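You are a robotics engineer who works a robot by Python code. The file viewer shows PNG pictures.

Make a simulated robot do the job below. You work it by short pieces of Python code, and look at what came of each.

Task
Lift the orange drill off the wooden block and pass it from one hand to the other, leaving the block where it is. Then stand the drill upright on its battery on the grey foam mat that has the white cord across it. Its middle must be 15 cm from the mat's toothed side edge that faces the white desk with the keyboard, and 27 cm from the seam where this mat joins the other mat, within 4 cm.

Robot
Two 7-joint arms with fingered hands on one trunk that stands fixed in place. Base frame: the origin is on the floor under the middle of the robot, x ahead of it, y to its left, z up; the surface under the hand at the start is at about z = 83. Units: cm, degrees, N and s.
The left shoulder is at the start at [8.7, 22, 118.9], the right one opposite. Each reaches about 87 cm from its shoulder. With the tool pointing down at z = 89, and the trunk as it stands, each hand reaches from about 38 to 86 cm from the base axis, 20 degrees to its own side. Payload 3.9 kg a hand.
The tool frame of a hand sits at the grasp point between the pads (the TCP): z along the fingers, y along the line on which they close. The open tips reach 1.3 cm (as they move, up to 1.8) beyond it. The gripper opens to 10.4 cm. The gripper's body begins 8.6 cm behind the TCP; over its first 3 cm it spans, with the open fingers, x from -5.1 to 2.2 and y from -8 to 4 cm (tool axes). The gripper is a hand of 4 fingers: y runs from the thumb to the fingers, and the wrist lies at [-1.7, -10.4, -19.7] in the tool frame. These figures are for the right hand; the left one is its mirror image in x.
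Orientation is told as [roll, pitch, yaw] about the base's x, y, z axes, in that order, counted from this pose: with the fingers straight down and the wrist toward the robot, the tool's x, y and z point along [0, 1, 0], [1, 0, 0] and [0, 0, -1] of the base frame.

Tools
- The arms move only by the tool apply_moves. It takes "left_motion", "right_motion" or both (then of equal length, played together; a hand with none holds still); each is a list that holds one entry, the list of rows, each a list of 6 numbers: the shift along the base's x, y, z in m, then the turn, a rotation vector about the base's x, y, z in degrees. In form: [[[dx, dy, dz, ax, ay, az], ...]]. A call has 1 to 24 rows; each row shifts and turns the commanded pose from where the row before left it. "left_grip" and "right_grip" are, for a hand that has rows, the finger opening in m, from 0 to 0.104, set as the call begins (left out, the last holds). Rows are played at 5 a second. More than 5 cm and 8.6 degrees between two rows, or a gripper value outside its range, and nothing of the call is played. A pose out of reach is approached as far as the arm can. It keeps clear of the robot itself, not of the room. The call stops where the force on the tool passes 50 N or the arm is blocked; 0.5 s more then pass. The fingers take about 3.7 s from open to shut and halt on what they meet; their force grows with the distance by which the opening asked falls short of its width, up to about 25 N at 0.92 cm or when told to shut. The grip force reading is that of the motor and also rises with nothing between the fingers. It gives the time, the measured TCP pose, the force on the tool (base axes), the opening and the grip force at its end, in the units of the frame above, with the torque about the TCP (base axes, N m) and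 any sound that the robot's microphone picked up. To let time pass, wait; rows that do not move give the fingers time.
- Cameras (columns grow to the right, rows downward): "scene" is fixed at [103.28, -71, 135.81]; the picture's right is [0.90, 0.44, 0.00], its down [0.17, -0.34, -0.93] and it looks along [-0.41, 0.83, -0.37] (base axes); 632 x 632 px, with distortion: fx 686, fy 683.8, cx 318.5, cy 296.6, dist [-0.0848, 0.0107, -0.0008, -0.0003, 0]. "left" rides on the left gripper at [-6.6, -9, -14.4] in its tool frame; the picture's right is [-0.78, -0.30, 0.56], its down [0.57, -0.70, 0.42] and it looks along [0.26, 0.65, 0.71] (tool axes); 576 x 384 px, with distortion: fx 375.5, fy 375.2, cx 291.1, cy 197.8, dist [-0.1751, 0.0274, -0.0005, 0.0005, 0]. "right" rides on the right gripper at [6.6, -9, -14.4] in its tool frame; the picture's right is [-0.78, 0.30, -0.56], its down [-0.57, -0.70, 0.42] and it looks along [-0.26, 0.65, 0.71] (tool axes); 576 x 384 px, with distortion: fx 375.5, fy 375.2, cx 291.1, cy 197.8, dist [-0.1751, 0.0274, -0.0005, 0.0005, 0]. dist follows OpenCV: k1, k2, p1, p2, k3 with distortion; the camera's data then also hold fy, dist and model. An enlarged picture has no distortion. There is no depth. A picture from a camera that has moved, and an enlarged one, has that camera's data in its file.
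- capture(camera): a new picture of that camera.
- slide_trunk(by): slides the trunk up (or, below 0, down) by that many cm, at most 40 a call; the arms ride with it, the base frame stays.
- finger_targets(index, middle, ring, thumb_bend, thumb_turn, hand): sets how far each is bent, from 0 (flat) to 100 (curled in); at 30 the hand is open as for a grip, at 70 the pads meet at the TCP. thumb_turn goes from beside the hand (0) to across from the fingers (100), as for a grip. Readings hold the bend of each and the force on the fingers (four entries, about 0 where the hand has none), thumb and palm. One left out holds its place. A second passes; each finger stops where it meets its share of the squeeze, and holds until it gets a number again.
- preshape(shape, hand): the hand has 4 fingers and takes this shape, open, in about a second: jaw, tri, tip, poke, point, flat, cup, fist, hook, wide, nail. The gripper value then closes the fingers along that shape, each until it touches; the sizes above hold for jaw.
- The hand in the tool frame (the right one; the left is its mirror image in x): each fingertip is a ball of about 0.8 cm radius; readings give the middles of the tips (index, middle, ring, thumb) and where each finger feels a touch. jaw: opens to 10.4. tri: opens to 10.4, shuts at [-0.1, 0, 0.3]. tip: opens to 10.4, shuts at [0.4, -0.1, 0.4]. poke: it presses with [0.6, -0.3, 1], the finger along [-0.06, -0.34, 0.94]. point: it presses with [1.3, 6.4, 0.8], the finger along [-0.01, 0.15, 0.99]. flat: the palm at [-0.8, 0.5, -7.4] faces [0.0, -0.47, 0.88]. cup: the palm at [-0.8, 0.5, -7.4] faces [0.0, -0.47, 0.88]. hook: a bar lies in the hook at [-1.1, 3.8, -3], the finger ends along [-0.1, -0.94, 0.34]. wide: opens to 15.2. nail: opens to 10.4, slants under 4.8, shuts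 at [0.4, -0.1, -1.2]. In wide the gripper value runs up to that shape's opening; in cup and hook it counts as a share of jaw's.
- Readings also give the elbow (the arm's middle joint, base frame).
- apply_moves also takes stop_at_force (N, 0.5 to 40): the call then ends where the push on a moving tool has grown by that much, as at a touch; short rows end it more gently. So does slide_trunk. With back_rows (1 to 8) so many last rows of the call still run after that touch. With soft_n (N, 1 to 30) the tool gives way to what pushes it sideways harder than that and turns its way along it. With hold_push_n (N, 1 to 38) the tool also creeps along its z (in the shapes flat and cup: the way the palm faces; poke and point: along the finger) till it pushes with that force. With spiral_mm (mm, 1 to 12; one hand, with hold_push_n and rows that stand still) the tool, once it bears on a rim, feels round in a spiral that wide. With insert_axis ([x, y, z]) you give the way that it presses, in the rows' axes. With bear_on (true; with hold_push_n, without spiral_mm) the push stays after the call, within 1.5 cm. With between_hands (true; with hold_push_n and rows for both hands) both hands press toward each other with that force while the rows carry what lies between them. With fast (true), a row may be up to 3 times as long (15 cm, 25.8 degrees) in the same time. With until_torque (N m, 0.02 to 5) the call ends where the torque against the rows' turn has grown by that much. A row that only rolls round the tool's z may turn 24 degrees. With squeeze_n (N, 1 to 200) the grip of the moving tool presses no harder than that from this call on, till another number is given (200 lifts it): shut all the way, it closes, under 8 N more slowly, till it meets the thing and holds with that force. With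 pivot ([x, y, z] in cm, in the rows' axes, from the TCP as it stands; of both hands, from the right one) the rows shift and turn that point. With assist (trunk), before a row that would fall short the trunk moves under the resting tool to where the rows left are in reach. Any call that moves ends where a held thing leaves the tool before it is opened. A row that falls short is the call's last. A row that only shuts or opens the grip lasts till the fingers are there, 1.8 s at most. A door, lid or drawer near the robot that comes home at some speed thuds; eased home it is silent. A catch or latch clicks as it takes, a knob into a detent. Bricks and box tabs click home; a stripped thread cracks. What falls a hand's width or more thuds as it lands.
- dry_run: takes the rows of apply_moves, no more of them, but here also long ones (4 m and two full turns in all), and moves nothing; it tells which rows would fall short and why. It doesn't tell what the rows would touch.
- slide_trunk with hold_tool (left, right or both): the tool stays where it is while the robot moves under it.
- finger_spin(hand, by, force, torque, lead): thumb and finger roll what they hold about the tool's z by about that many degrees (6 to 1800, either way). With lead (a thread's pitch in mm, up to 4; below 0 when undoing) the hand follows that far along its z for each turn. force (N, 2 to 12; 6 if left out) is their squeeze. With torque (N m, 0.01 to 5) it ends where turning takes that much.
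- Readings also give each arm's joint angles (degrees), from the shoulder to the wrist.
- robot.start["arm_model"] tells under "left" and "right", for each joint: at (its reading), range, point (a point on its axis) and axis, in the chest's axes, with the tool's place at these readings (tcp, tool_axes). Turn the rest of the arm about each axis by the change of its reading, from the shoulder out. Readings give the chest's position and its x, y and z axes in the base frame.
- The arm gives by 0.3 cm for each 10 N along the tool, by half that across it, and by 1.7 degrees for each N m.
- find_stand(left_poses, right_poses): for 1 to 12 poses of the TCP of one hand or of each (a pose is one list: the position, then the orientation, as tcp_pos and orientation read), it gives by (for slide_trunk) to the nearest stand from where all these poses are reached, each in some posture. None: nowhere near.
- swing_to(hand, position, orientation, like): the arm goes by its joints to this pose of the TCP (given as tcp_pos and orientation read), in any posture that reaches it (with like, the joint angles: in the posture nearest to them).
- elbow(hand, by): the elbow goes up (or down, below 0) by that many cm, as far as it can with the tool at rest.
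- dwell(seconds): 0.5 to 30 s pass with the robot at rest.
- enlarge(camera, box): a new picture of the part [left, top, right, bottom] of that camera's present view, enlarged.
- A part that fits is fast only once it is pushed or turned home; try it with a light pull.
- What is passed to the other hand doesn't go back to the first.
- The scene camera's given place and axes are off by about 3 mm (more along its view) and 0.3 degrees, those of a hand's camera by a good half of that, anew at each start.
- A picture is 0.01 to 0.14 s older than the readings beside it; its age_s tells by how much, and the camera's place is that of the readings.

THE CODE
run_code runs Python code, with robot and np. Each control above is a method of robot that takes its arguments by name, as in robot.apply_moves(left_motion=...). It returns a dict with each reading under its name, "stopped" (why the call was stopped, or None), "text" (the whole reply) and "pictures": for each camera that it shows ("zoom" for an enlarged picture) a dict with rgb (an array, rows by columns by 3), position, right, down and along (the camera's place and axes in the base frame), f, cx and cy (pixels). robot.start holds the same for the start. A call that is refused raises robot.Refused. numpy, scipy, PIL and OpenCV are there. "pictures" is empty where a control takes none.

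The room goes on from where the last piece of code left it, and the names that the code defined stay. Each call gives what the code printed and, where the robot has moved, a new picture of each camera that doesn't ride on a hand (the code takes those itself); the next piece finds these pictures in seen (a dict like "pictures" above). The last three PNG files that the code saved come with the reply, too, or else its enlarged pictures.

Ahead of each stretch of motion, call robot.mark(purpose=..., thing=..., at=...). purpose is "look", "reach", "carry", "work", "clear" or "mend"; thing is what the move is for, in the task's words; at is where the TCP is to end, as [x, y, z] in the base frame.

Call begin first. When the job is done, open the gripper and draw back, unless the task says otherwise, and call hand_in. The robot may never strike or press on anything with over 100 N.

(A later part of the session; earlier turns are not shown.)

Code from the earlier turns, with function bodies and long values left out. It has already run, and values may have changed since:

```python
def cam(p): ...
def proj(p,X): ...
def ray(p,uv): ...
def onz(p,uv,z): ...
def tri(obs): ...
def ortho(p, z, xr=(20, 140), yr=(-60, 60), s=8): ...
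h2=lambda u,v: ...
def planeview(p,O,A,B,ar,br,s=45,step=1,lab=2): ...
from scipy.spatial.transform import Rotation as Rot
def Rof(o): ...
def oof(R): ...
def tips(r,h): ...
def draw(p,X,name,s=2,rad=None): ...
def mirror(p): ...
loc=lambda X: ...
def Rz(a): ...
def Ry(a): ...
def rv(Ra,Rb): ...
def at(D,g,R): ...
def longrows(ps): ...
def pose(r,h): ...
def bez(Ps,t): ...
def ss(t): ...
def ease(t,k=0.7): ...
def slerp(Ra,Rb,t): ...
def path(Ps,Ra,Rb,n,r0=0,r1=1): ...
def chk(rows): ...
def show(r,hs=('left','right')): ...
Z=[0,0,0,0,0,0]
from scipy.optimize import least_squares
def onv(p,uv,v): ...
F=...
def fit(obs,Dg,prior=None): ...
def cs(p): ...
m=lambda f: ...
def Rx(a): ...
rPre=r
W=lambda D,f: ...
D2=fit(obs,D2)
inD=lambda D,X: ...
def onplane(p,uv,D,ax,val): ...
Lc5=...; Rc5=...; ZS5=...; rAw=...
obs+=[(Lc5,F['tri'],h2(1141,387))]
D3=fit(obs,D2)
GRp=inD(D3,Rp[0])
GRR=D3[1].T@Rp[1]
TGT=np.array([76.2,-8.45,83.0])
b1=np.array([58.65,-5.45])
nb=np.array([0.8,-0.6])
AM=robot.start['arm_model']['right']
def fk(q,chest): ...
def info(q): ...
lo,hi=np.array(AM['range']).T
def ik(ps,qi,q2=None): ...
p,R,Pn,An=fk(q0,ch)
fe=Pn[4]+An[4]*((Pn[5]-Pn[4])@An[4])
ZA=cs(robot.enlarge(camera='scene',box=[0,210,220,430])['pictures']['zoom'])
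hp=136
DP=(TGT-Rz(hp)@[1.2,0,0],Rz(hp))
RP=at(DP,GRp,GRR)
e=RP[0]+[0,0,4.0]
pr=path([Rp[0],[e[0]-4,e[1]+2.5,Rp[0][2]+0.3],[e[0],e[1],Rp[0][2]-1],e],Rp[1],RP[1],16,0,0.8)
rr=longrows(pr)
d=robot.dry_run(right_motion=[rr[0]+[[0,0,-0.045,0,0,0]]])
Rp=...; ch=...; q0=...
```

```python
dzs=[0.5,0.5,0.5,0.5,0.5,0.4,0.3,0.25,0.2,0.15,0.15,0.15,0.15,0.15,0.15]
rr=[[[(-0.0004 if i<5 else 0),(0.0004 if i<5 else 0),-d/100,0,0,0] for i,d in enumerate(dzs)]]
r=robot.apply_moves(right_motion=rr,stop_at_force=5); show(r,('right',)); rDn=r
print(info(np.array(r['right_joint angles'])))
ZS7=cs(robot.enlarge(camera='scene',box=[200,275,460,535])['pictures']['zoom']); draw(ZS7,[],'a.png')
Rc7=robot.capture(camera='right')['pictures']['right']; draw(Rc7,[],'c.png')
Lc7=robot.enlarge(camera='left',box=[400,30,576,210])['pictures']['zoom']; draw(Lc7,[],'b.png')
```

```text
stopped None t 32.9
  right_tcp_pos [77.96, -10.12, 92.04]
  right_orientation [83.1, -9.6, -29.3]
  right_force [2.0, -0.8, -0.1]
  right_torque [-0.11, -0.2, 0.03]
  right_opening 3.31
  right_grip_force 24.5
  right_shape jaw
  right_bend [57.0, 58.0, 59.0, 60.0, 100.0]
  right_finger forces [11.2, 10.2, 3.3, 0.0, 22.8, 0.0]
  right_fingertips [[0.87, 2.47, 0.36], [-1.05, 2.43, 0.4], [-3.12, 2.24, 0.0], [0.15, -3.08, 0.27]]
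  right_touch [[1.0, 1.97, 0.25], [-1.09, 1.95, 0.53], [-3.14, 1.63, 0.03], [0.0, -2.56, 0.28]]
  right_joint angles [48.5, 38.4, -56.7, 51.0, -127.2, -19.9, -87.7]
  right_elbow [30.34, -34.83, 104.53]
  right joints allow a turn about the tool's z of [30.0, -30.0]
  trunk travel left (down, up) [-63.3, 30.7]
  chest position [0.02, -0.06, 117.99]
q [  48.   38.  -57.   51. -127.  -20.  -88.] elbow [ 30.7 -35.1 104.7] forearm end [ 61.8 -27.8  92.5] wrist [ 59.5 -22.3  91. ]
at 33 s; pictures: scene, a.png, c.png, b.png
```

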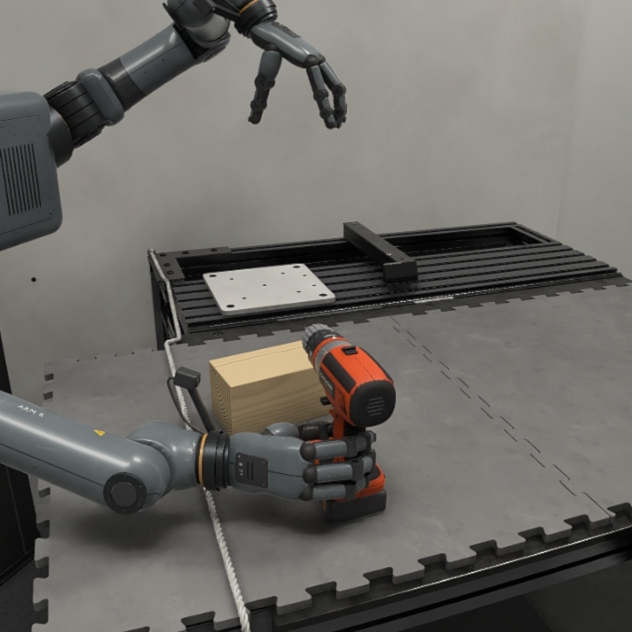

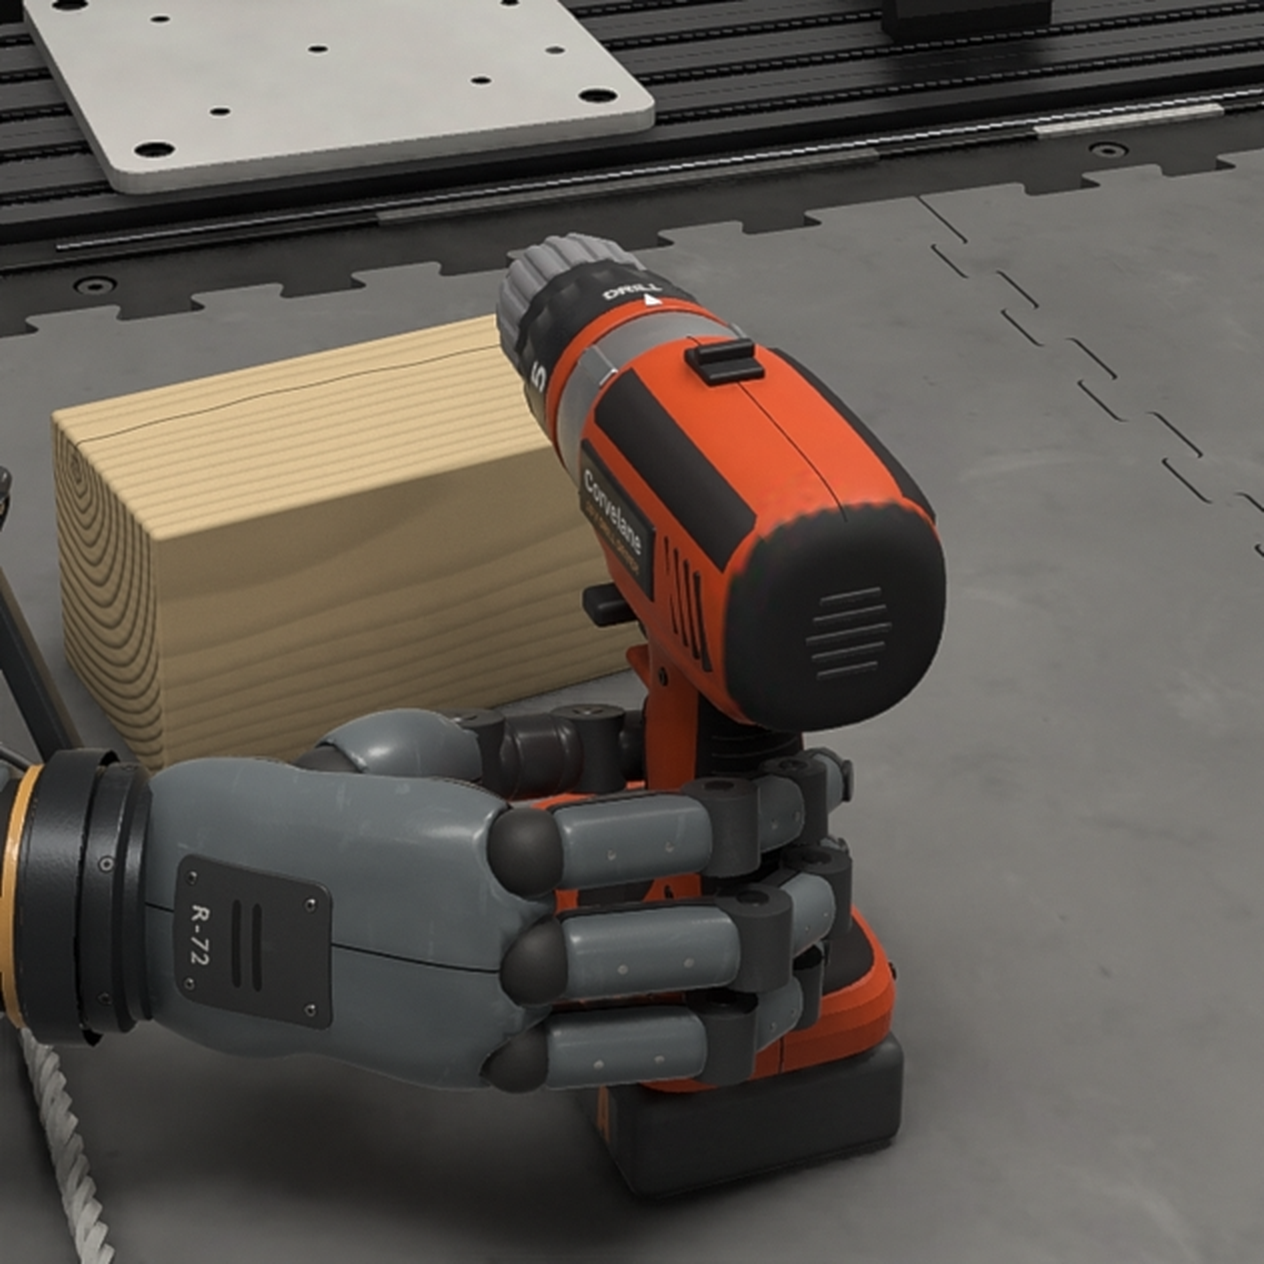

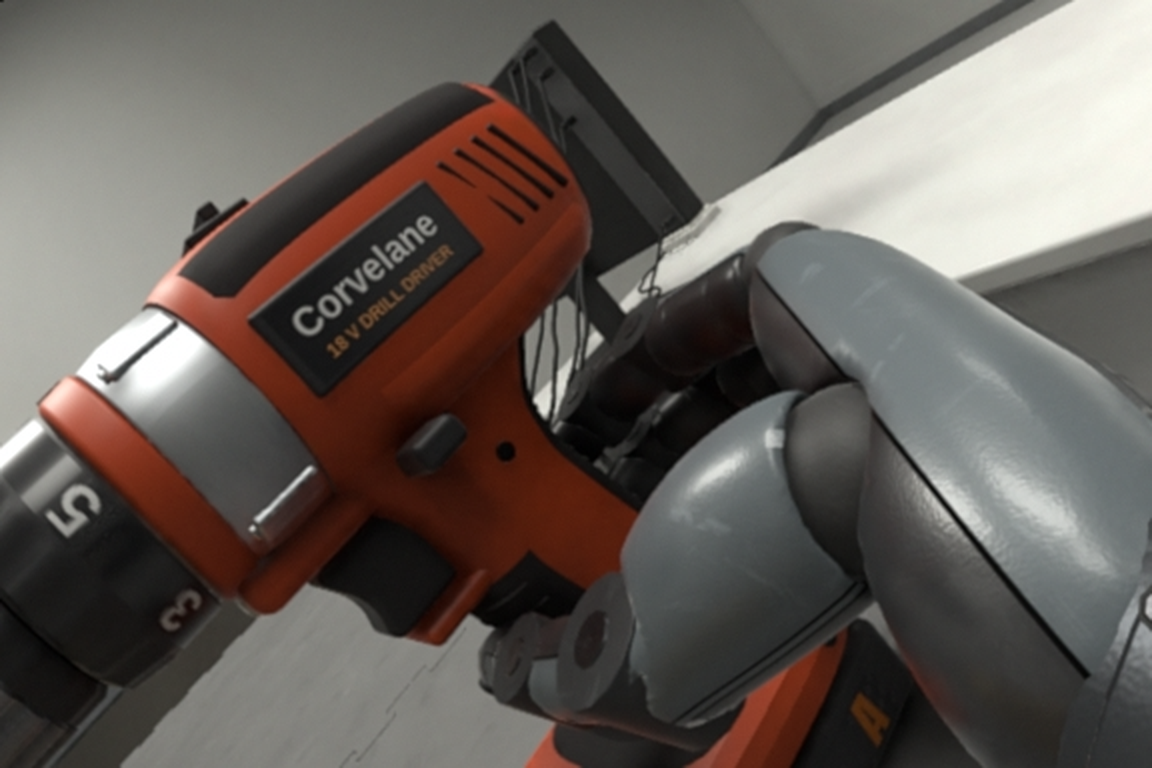

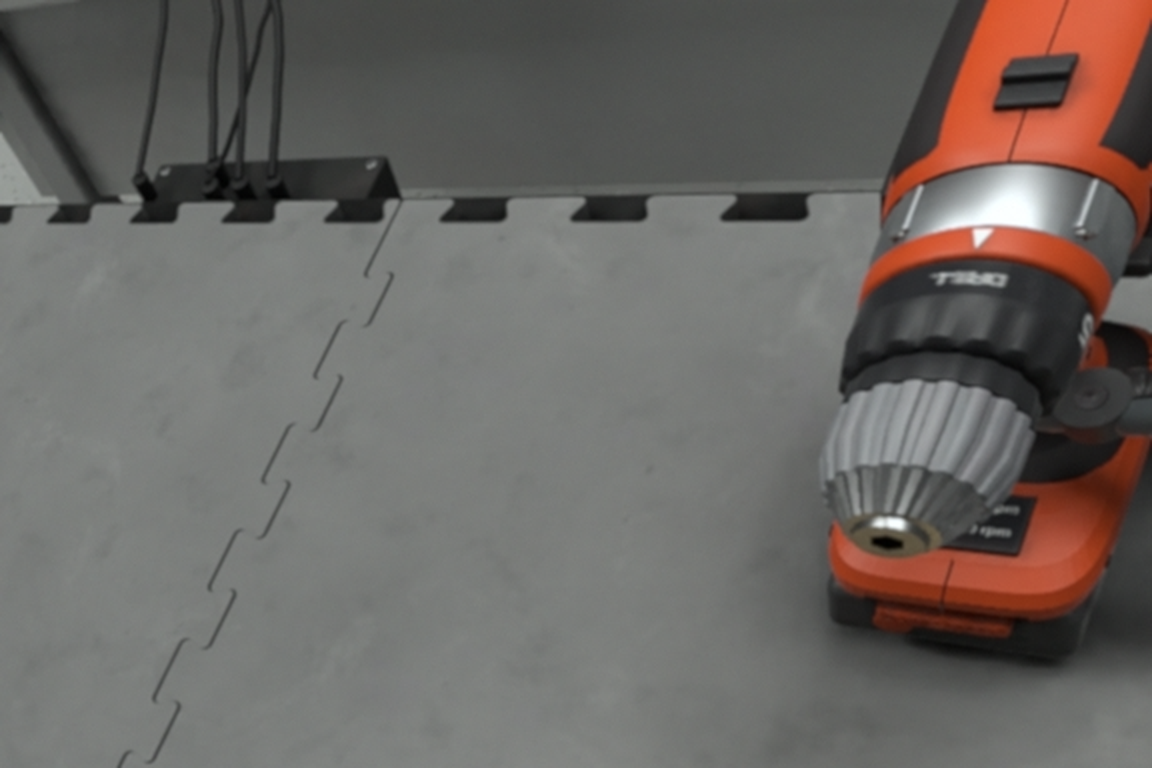

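```python
obs=[(Rc7,m(F[k]),h2(*v)) for k,v in dict(su=(506,451),ltr=(425,181),lbr=(485,249),ltf=(247,320),lbf=(322,398),fr=(831,640)).items()]
obs+=[(ZS7,m(F[k]),h2(*v)) for k,v in dict(su=(662,677),lbr=(653,602),ltr=(654,528),ltf=(583,438),tri=(652,299),sl=(671,893)).items()]
obs+=[(ZS7,F[k],h2(*v)) for k,v in dict(rs_bot=(781,1073),rv_top=(850,595),rv_bot=(847,670)).items()]
obs+=[(Lc7,F[k],h2(*v)) for k,v in dict(tri=(983,237),tip=(886,542),seam=(951,560),lff=(1020,553)).items()]
D5=fit(obs,DP)
for c in([6,3.5,0],[6,-3.5,0],[-4.5,3.5,0],[-4.5,-3.5,0]): print(W(D5,c))
def dists(X): return (np.array(X[:2])-[103.6,-2.0])@[-0.702,0.712],(np.array(X[:2])-[101.7,4.2])@[-0.699,-0.715]
for u in(0.7,1.2,2.0): print(u,dists(W(D5,[u,0,10])))
Rp=pose(rDn,'right'); hz=Rp[1][:,2]
e=Rp[0]-hz*15+[-3,0,9]
pr=path([Rp[0],Rp[0]-hz*8,Rp[0]-hz*13,e],Rp[1],Rp[1],12)
for p,R in pr: print(inD(D5,p+R@[1.2,5.9,0.3]),inD(D5,p+R@[0,-6,0.1]),p+R@[0,-6,0.1],p+R@[-1.7,-10.4,-19.7])
q=np.array(rDn['right_joint angles'])
for ps in pr: q,er=ik(ps,q); print(info(q),round(er,2))
print(robot.dry_run(right_motion=longrows(pr))['text'])
```

```text
origin [76.97 -9.07 83.  ] roll,pitch,yaw [ -0.37  -0.35 135.85] rms 1.8205759288869394
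[70.23 -7.4  83.02]
[75.1  -2.38 83.06]
[ 77.76 -14.71  82.95]
[82.64 -9.69 83.  ]
0.7 (np.float64(14.29780934974082), np.float64(26.839681151653608))
1.2 (np.float64(14.797617398901856), np.float64(26.84142727105224))
2.0 (np.float64(15.597310277559524), np.float64(26.844221062090053))
[-6.7  -1.88 11.19] [4.35 1.43 8.01] [72.85 -7.14 91.03] [ 59.25 -22.28  90.98]
[-6.89 -1.08 11.29] [4.15 2.23 8.11] [72.43 -7.85 91.13] [ 58.83 -22.99  91.07]
[-7.21  0.23 11.47] [3.84 3.54 8.29] [71.75 -9.   91.29] [ 58.15 -24.14  91.24]
[-7.61  1.93 11.73] [3.44 5.24 8.55] [ 70.85 -10.51  91.54] [ 57.25 -25.65  91.49]
[-8.05  3.92 12.14] [3.   7.23 8.95] [ 69.78 -12.25  91.93] [ 56.18 -27.39  91.87]
[-8.46  6.07 12.78] [2.59 9.38 9.6 ] [ 68.58 -14.09  92.55] [ 54.98 -29.23  92.5 ]
[-8.75  8.22 13.79] [ 2.29 11.52 10.61] [ 67.3  -15.83  93.55] [ 53.69 -30.98  93.5 ]
[-8.86 10.13 15.22] [ 2.19 13.44 12.04] [ 66.04 -17.29  94.96] [ 52.43 -32.43  94.91]
[-8.78 11.67 16.9 ] [ 2.27 14.98 13.72] [ 64.9  -18.36  96.63] [ 51.3  -33.5   96.58]
[-8.58 12.85 18.6 ] [ 2.47 16.16 15.42] [ 63.94 -19.08  98.33] [ 50.34 -34.22  98.28]
[-8.35 13.7  20.13] [ 2.7  17.01 16.95] [ 63.18 -19.55  99.86] [ 49.58 -34.69  99.8 ]
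[-8.14 14.28 21.33] [ 2.9  17.59 18.15] [ 62.63 -19.83 101.06] [ 49.03 -34.97 101.  ]
[-8.01 14.61 22.08] [ 3.04 17.92 18.9 ] [ 62.3  -19.98 101.8 ] [ 48.7  -35.12 101.75]
q [  48.   39.  -56.   52. -127.  -20.  -89.] elbow [ 30.5 -35.3 104.5] forearm end [ 61.6 -27.7  92.4] wrist [ 59.2 -22.2  91. ] 0.0
q [  47.   40.  -56.   54. -126.  -20.  -89.] elbow [ 30.1 -36.  104.5] forearm end [ 61.2 -28.5  92.5] wrist [ 58.8 -22.9  91.1] 0.0
q [  46.   42.  -56.   56. -126.  -20.  -89.] elbow [ 29.4 -37.1 104.7] forearm end [ 60.5 -29.6  92.6] wrist [ 58.1 -24.1  91.3] 0.0
q [  44.   46.  -55.   59. -125.  -20.  -88.] elbow [ 28.4 -38.6 105. ] forearm end [ 59.6 -31.1  92.9] wrist [ 57.2 -25.6  91.5] 0.0
q [  43.   49.  -55.   63. -125.  -20.  -88.] elbow [ 27.4 -40.2 105.4] forearm end [ 58.5 -32.8  93.3] wrist [ 56.2 -27.3  91.9] 0.0
q [  41.   53.  -55.   67. -124.  -20.  -88.] elbow [ 26.1 -41.8 106.1] forearm end [ 57.3 -34.7  94. ] wrist [ 55.  -29.2  92.5] 0.0
q [  39.   58.  -54.   71. -123.  -20.  -87.] elbow [ 24.8 -43.5 107.1] forearm end [ 56.  -36.4  95.1] wrist [ 53.7 -30.9  93.5] 0.0
q [  37.   62.  -53.   75. -122.  -20.  -87.] elbow [ 23.4 -45.  108.2] forearm end [ 54.8 -37.9  96.5] wrist [ 52.4 -32.4  94.9] 0.0
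q [  36.   66.  -52.   80. -120.  -19.  -87.] elbow [ 22.1 -46.3 109.3] forearm end [ 53.6 -38.9  98.2] wrist [ 51.3 -33.4  96.6] 0.0
q [  35.   69.  -50.   84. -118.  -18.  -87.] elbow [ 21.  -47.2 110.4] forearm end [ 52.7 -39.7  99.8] wrist [ 50.3 -34.2  98.3] 0.0
q [  34.   72.  -49.   87. -116.  -17.  -88.] elbow [ 20.2 -47.9 111.4] forearm end [ 51.9 -40.1 101.3] wrist [ 49.6 -34.6  99.8] 0.0
q [  33.   74.  -47.   89. -115.  -16.  -88.] elbow [ 19.5 -48.4 112.2] forearm end [ 51.4 -40.4 102.5] wrist [ 49.  -34.9 101. ] 0.0
q [  32.   76.  -47.   90. -114.  -16.  -88.] elbow [ 19.1 -48.7 112.6] forearm end [ 51.  -40.6 103.2] wrist [ 48.7 -35.1 101.8] 0.0
every row is in reach
right fingertips at the last pose, as now bent (base frame): [[69.8, -23.6, 103.7], [69.9, -23.9, 101.7], [69.7, -24.6, 99.8], [65.0, -21.2, 102.0]]
at 33 s; pictures: scene
```

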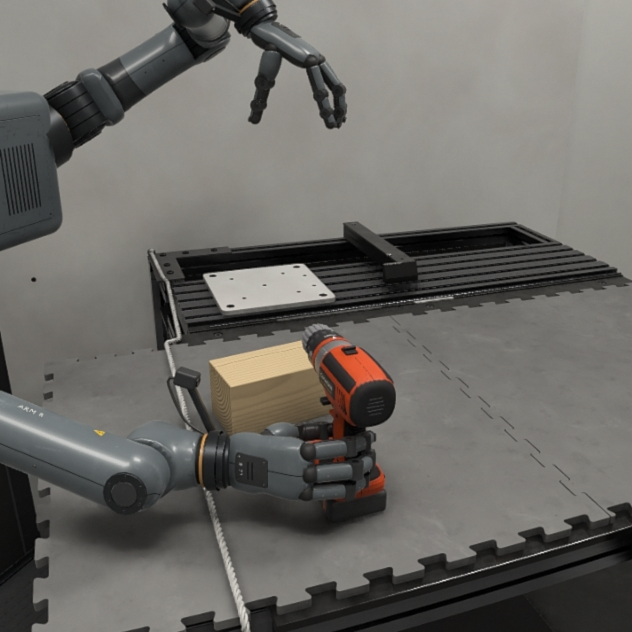

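```python
robot.mark(purpose='clear',thing='orange drill',at=[float(x) for x in e])
r=robot.apply_moves(right_motion=[[Z]],right_grip=0.085); show(r,('right',))
if r['right_opening']>7 and max(r['right_finger forces'])<0.6:
    r=robot.apply_moves(right_motion=longrows(pr),right_grip=0.104); show(r,('right',))
    print(info(np.array(r['right_joint angles'])))
rEnd=r
ZS8=cs(robot.enlarge(camera='scene',box=[200,275,460,535])['pictures']['zoom']); draw(ZS8,[],'a.png')
Rc8=robot.capture(camera='right')['pictures']['right']; draw(Rc8,[],'c.png')
Lc8=robot.enlarge(camera='left',box=[400,30,576,210])['pictures']['zoom']; draw(Lc8,[],'b.png')
```

```text
stopped None t 35.3
  right_tcp_pos [78.15, -10.0, 91.71]
  right_orientation [82.8, -9.2, -29.2]
  right_force [0.0, -0.2, -0.3]
  right_mean force [0.48, -0.2, -0.04]
  right_torque [0.02, 0.01, 0.01]
  right_opening 8.73
  right_grip_force 0.1
  right_shape jaw
  right_bend [37.0, 37.0, 38.0, 36.0, 99.0]
  right_finger forces [0.0, 0.1, 0.0, 0.0, 0.1, 0.0]
  right_fingertips [[1.14, 4.99, 0.37], [-1.12, 5.07, 0.38], [-3.4, 5.0, 0.13], [0.03, -5.19, 0.34]]
  right_joint angles [48.8, 38.2, -57.1, 50.5, -127.3, -19.8, -87.1]
  right_elbow [30.34, -34.79, 104.72]
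  right joints allow a turn about the tool's z of [30.0, -30.0]
  trunk travel left (down, up) [-63.3, 30.7]
  chest position [-0.02, -0.04, 117.98]
stopped None t 38.0
  right_tcp_pos [67.65, -23.02, 102.42]
  right_orientation [82.7, -9.0, -29.4]
  right_force [1.3, 0.5, -0.3]
  right_torque [-0.02, 0.04, -0.01]
  right_opening 10.08
  right_grip_force 0.1
  right_shape jaw
  right_bend [31.0, 30.0, 30.0, 29.0, 98.0]
  right_finger forces [0.1, 0.0, 0.0, 0.1, 0.0, 0.0]
  right_fingertips [[1.18, 5.91, 0.31], [-1.16, 6.06, 0.4], [-3.48, 6.01, 0.14], [0.0, -5.98, 0.09]]
  right_joint angles [33.7, 75.3, -48.1, 89.2, -114.8, -15.8, -87.3]
  right_elbow [19.42, -48.35, 112.69]
  right joints allow a turn about the tool's z of [20.0, -120.0]
  trunk travel left (down, up) [-63.3, 30.7]
  chest position [-0.08, 0.05, 117.98]
q [  34.   75.  -48.   89. -115.  -16.  -87.] elbow [ 19.5 -48.5 112.7] forearm end [ 51.4 -40.6 103.1] wrist [ 49.  -35.1 101.6]
at 38 s; pictures: scene, a.png, c.png, b.png
```

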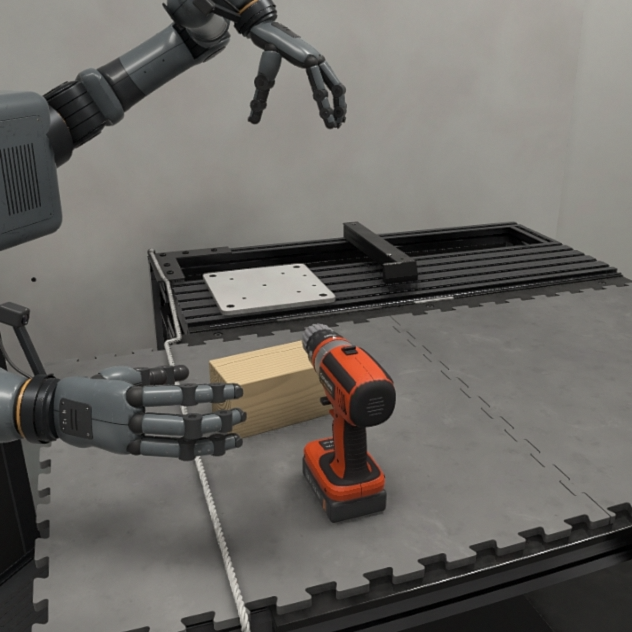

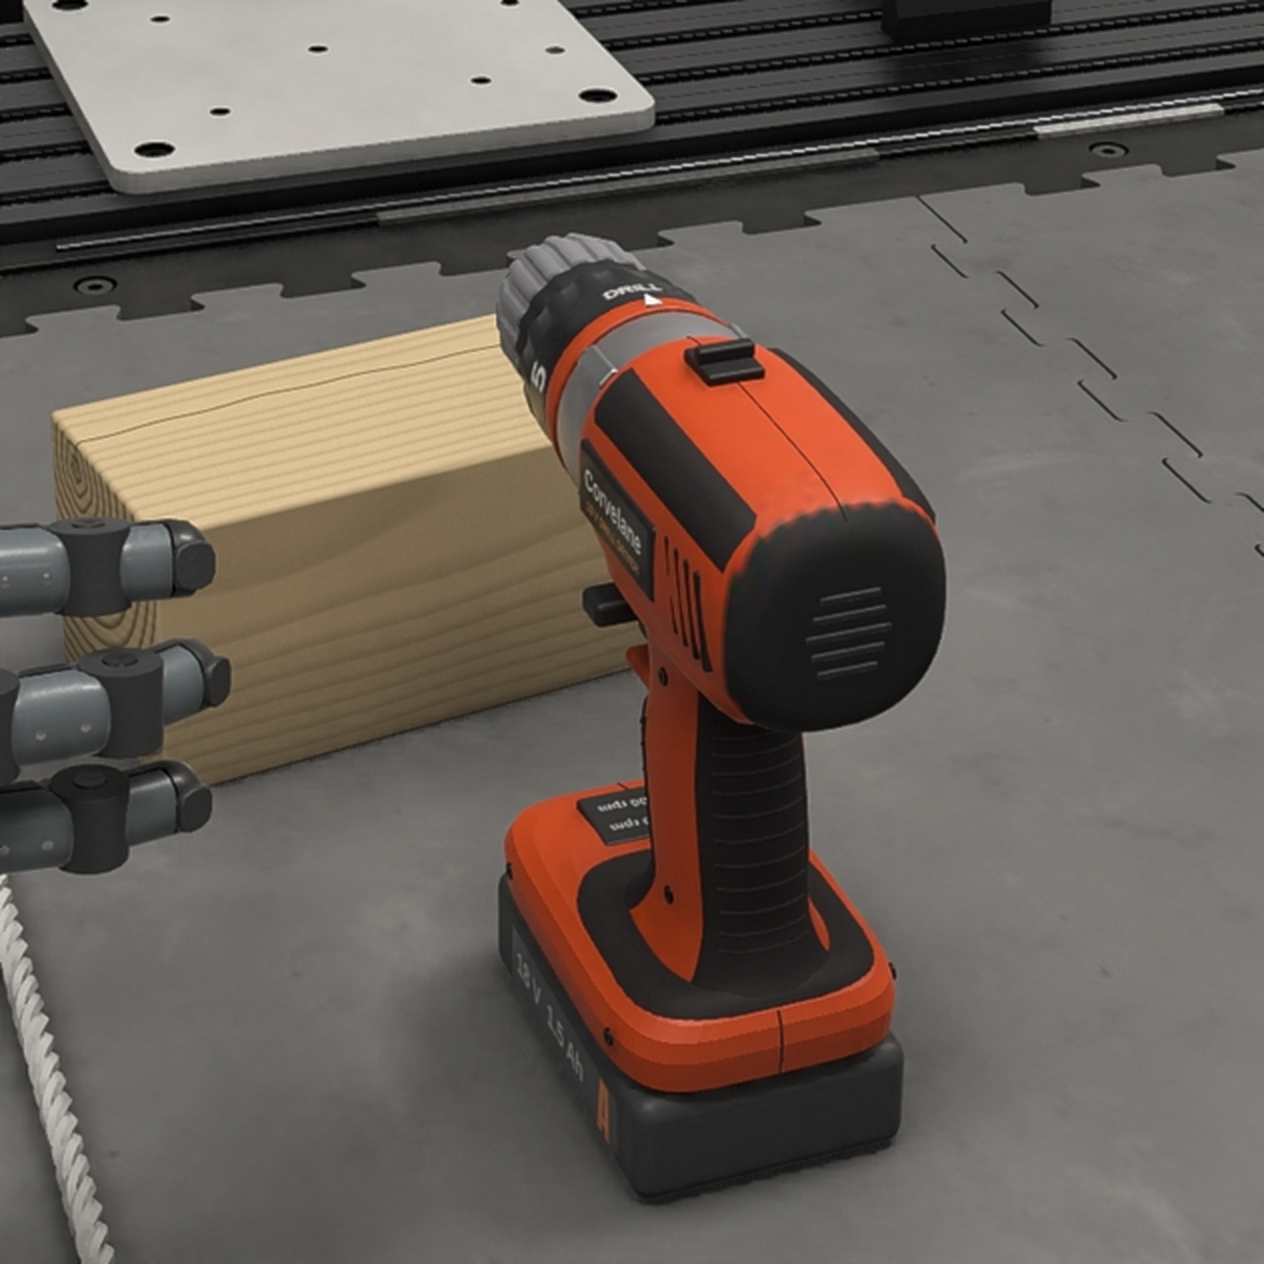

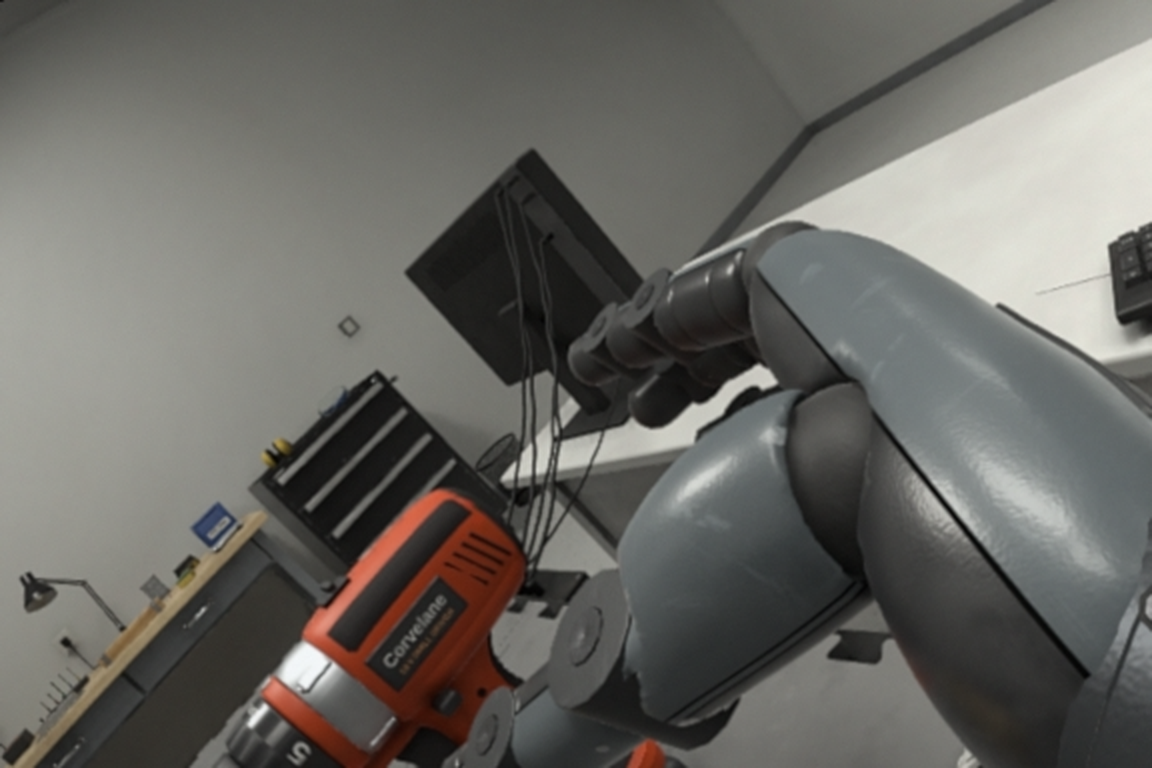

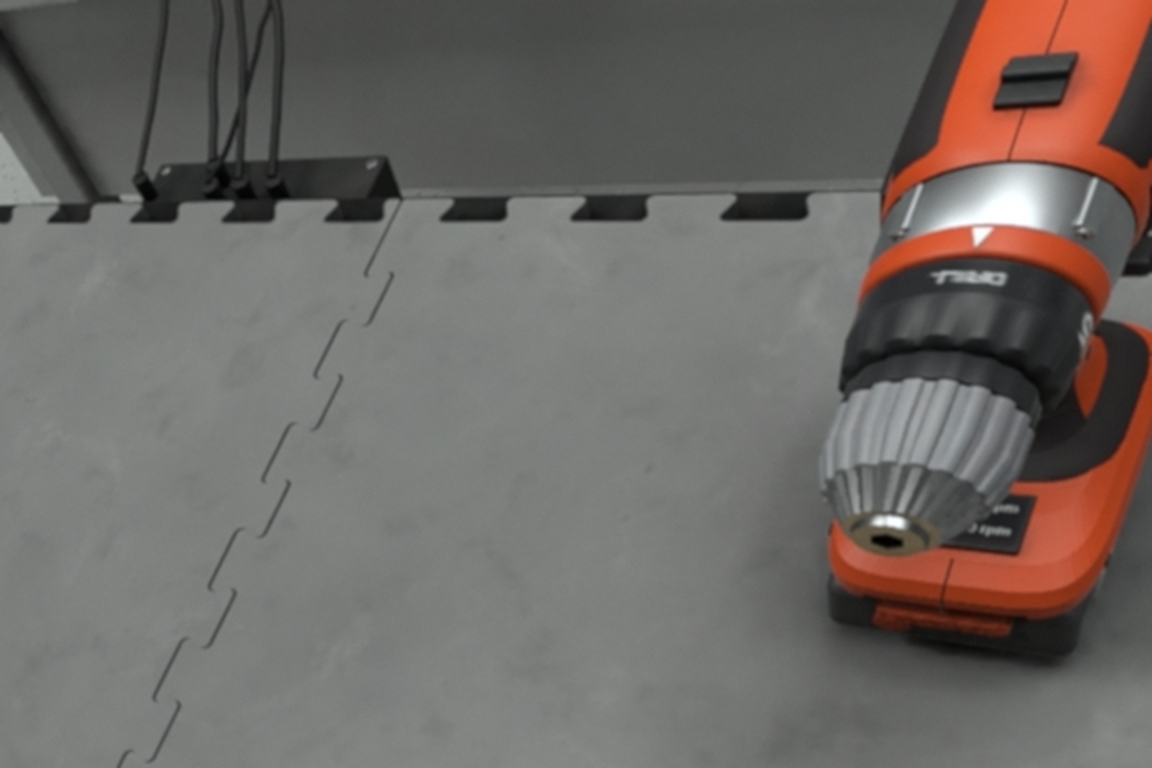

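Request:
hand_in()

```text
Handed in.
```

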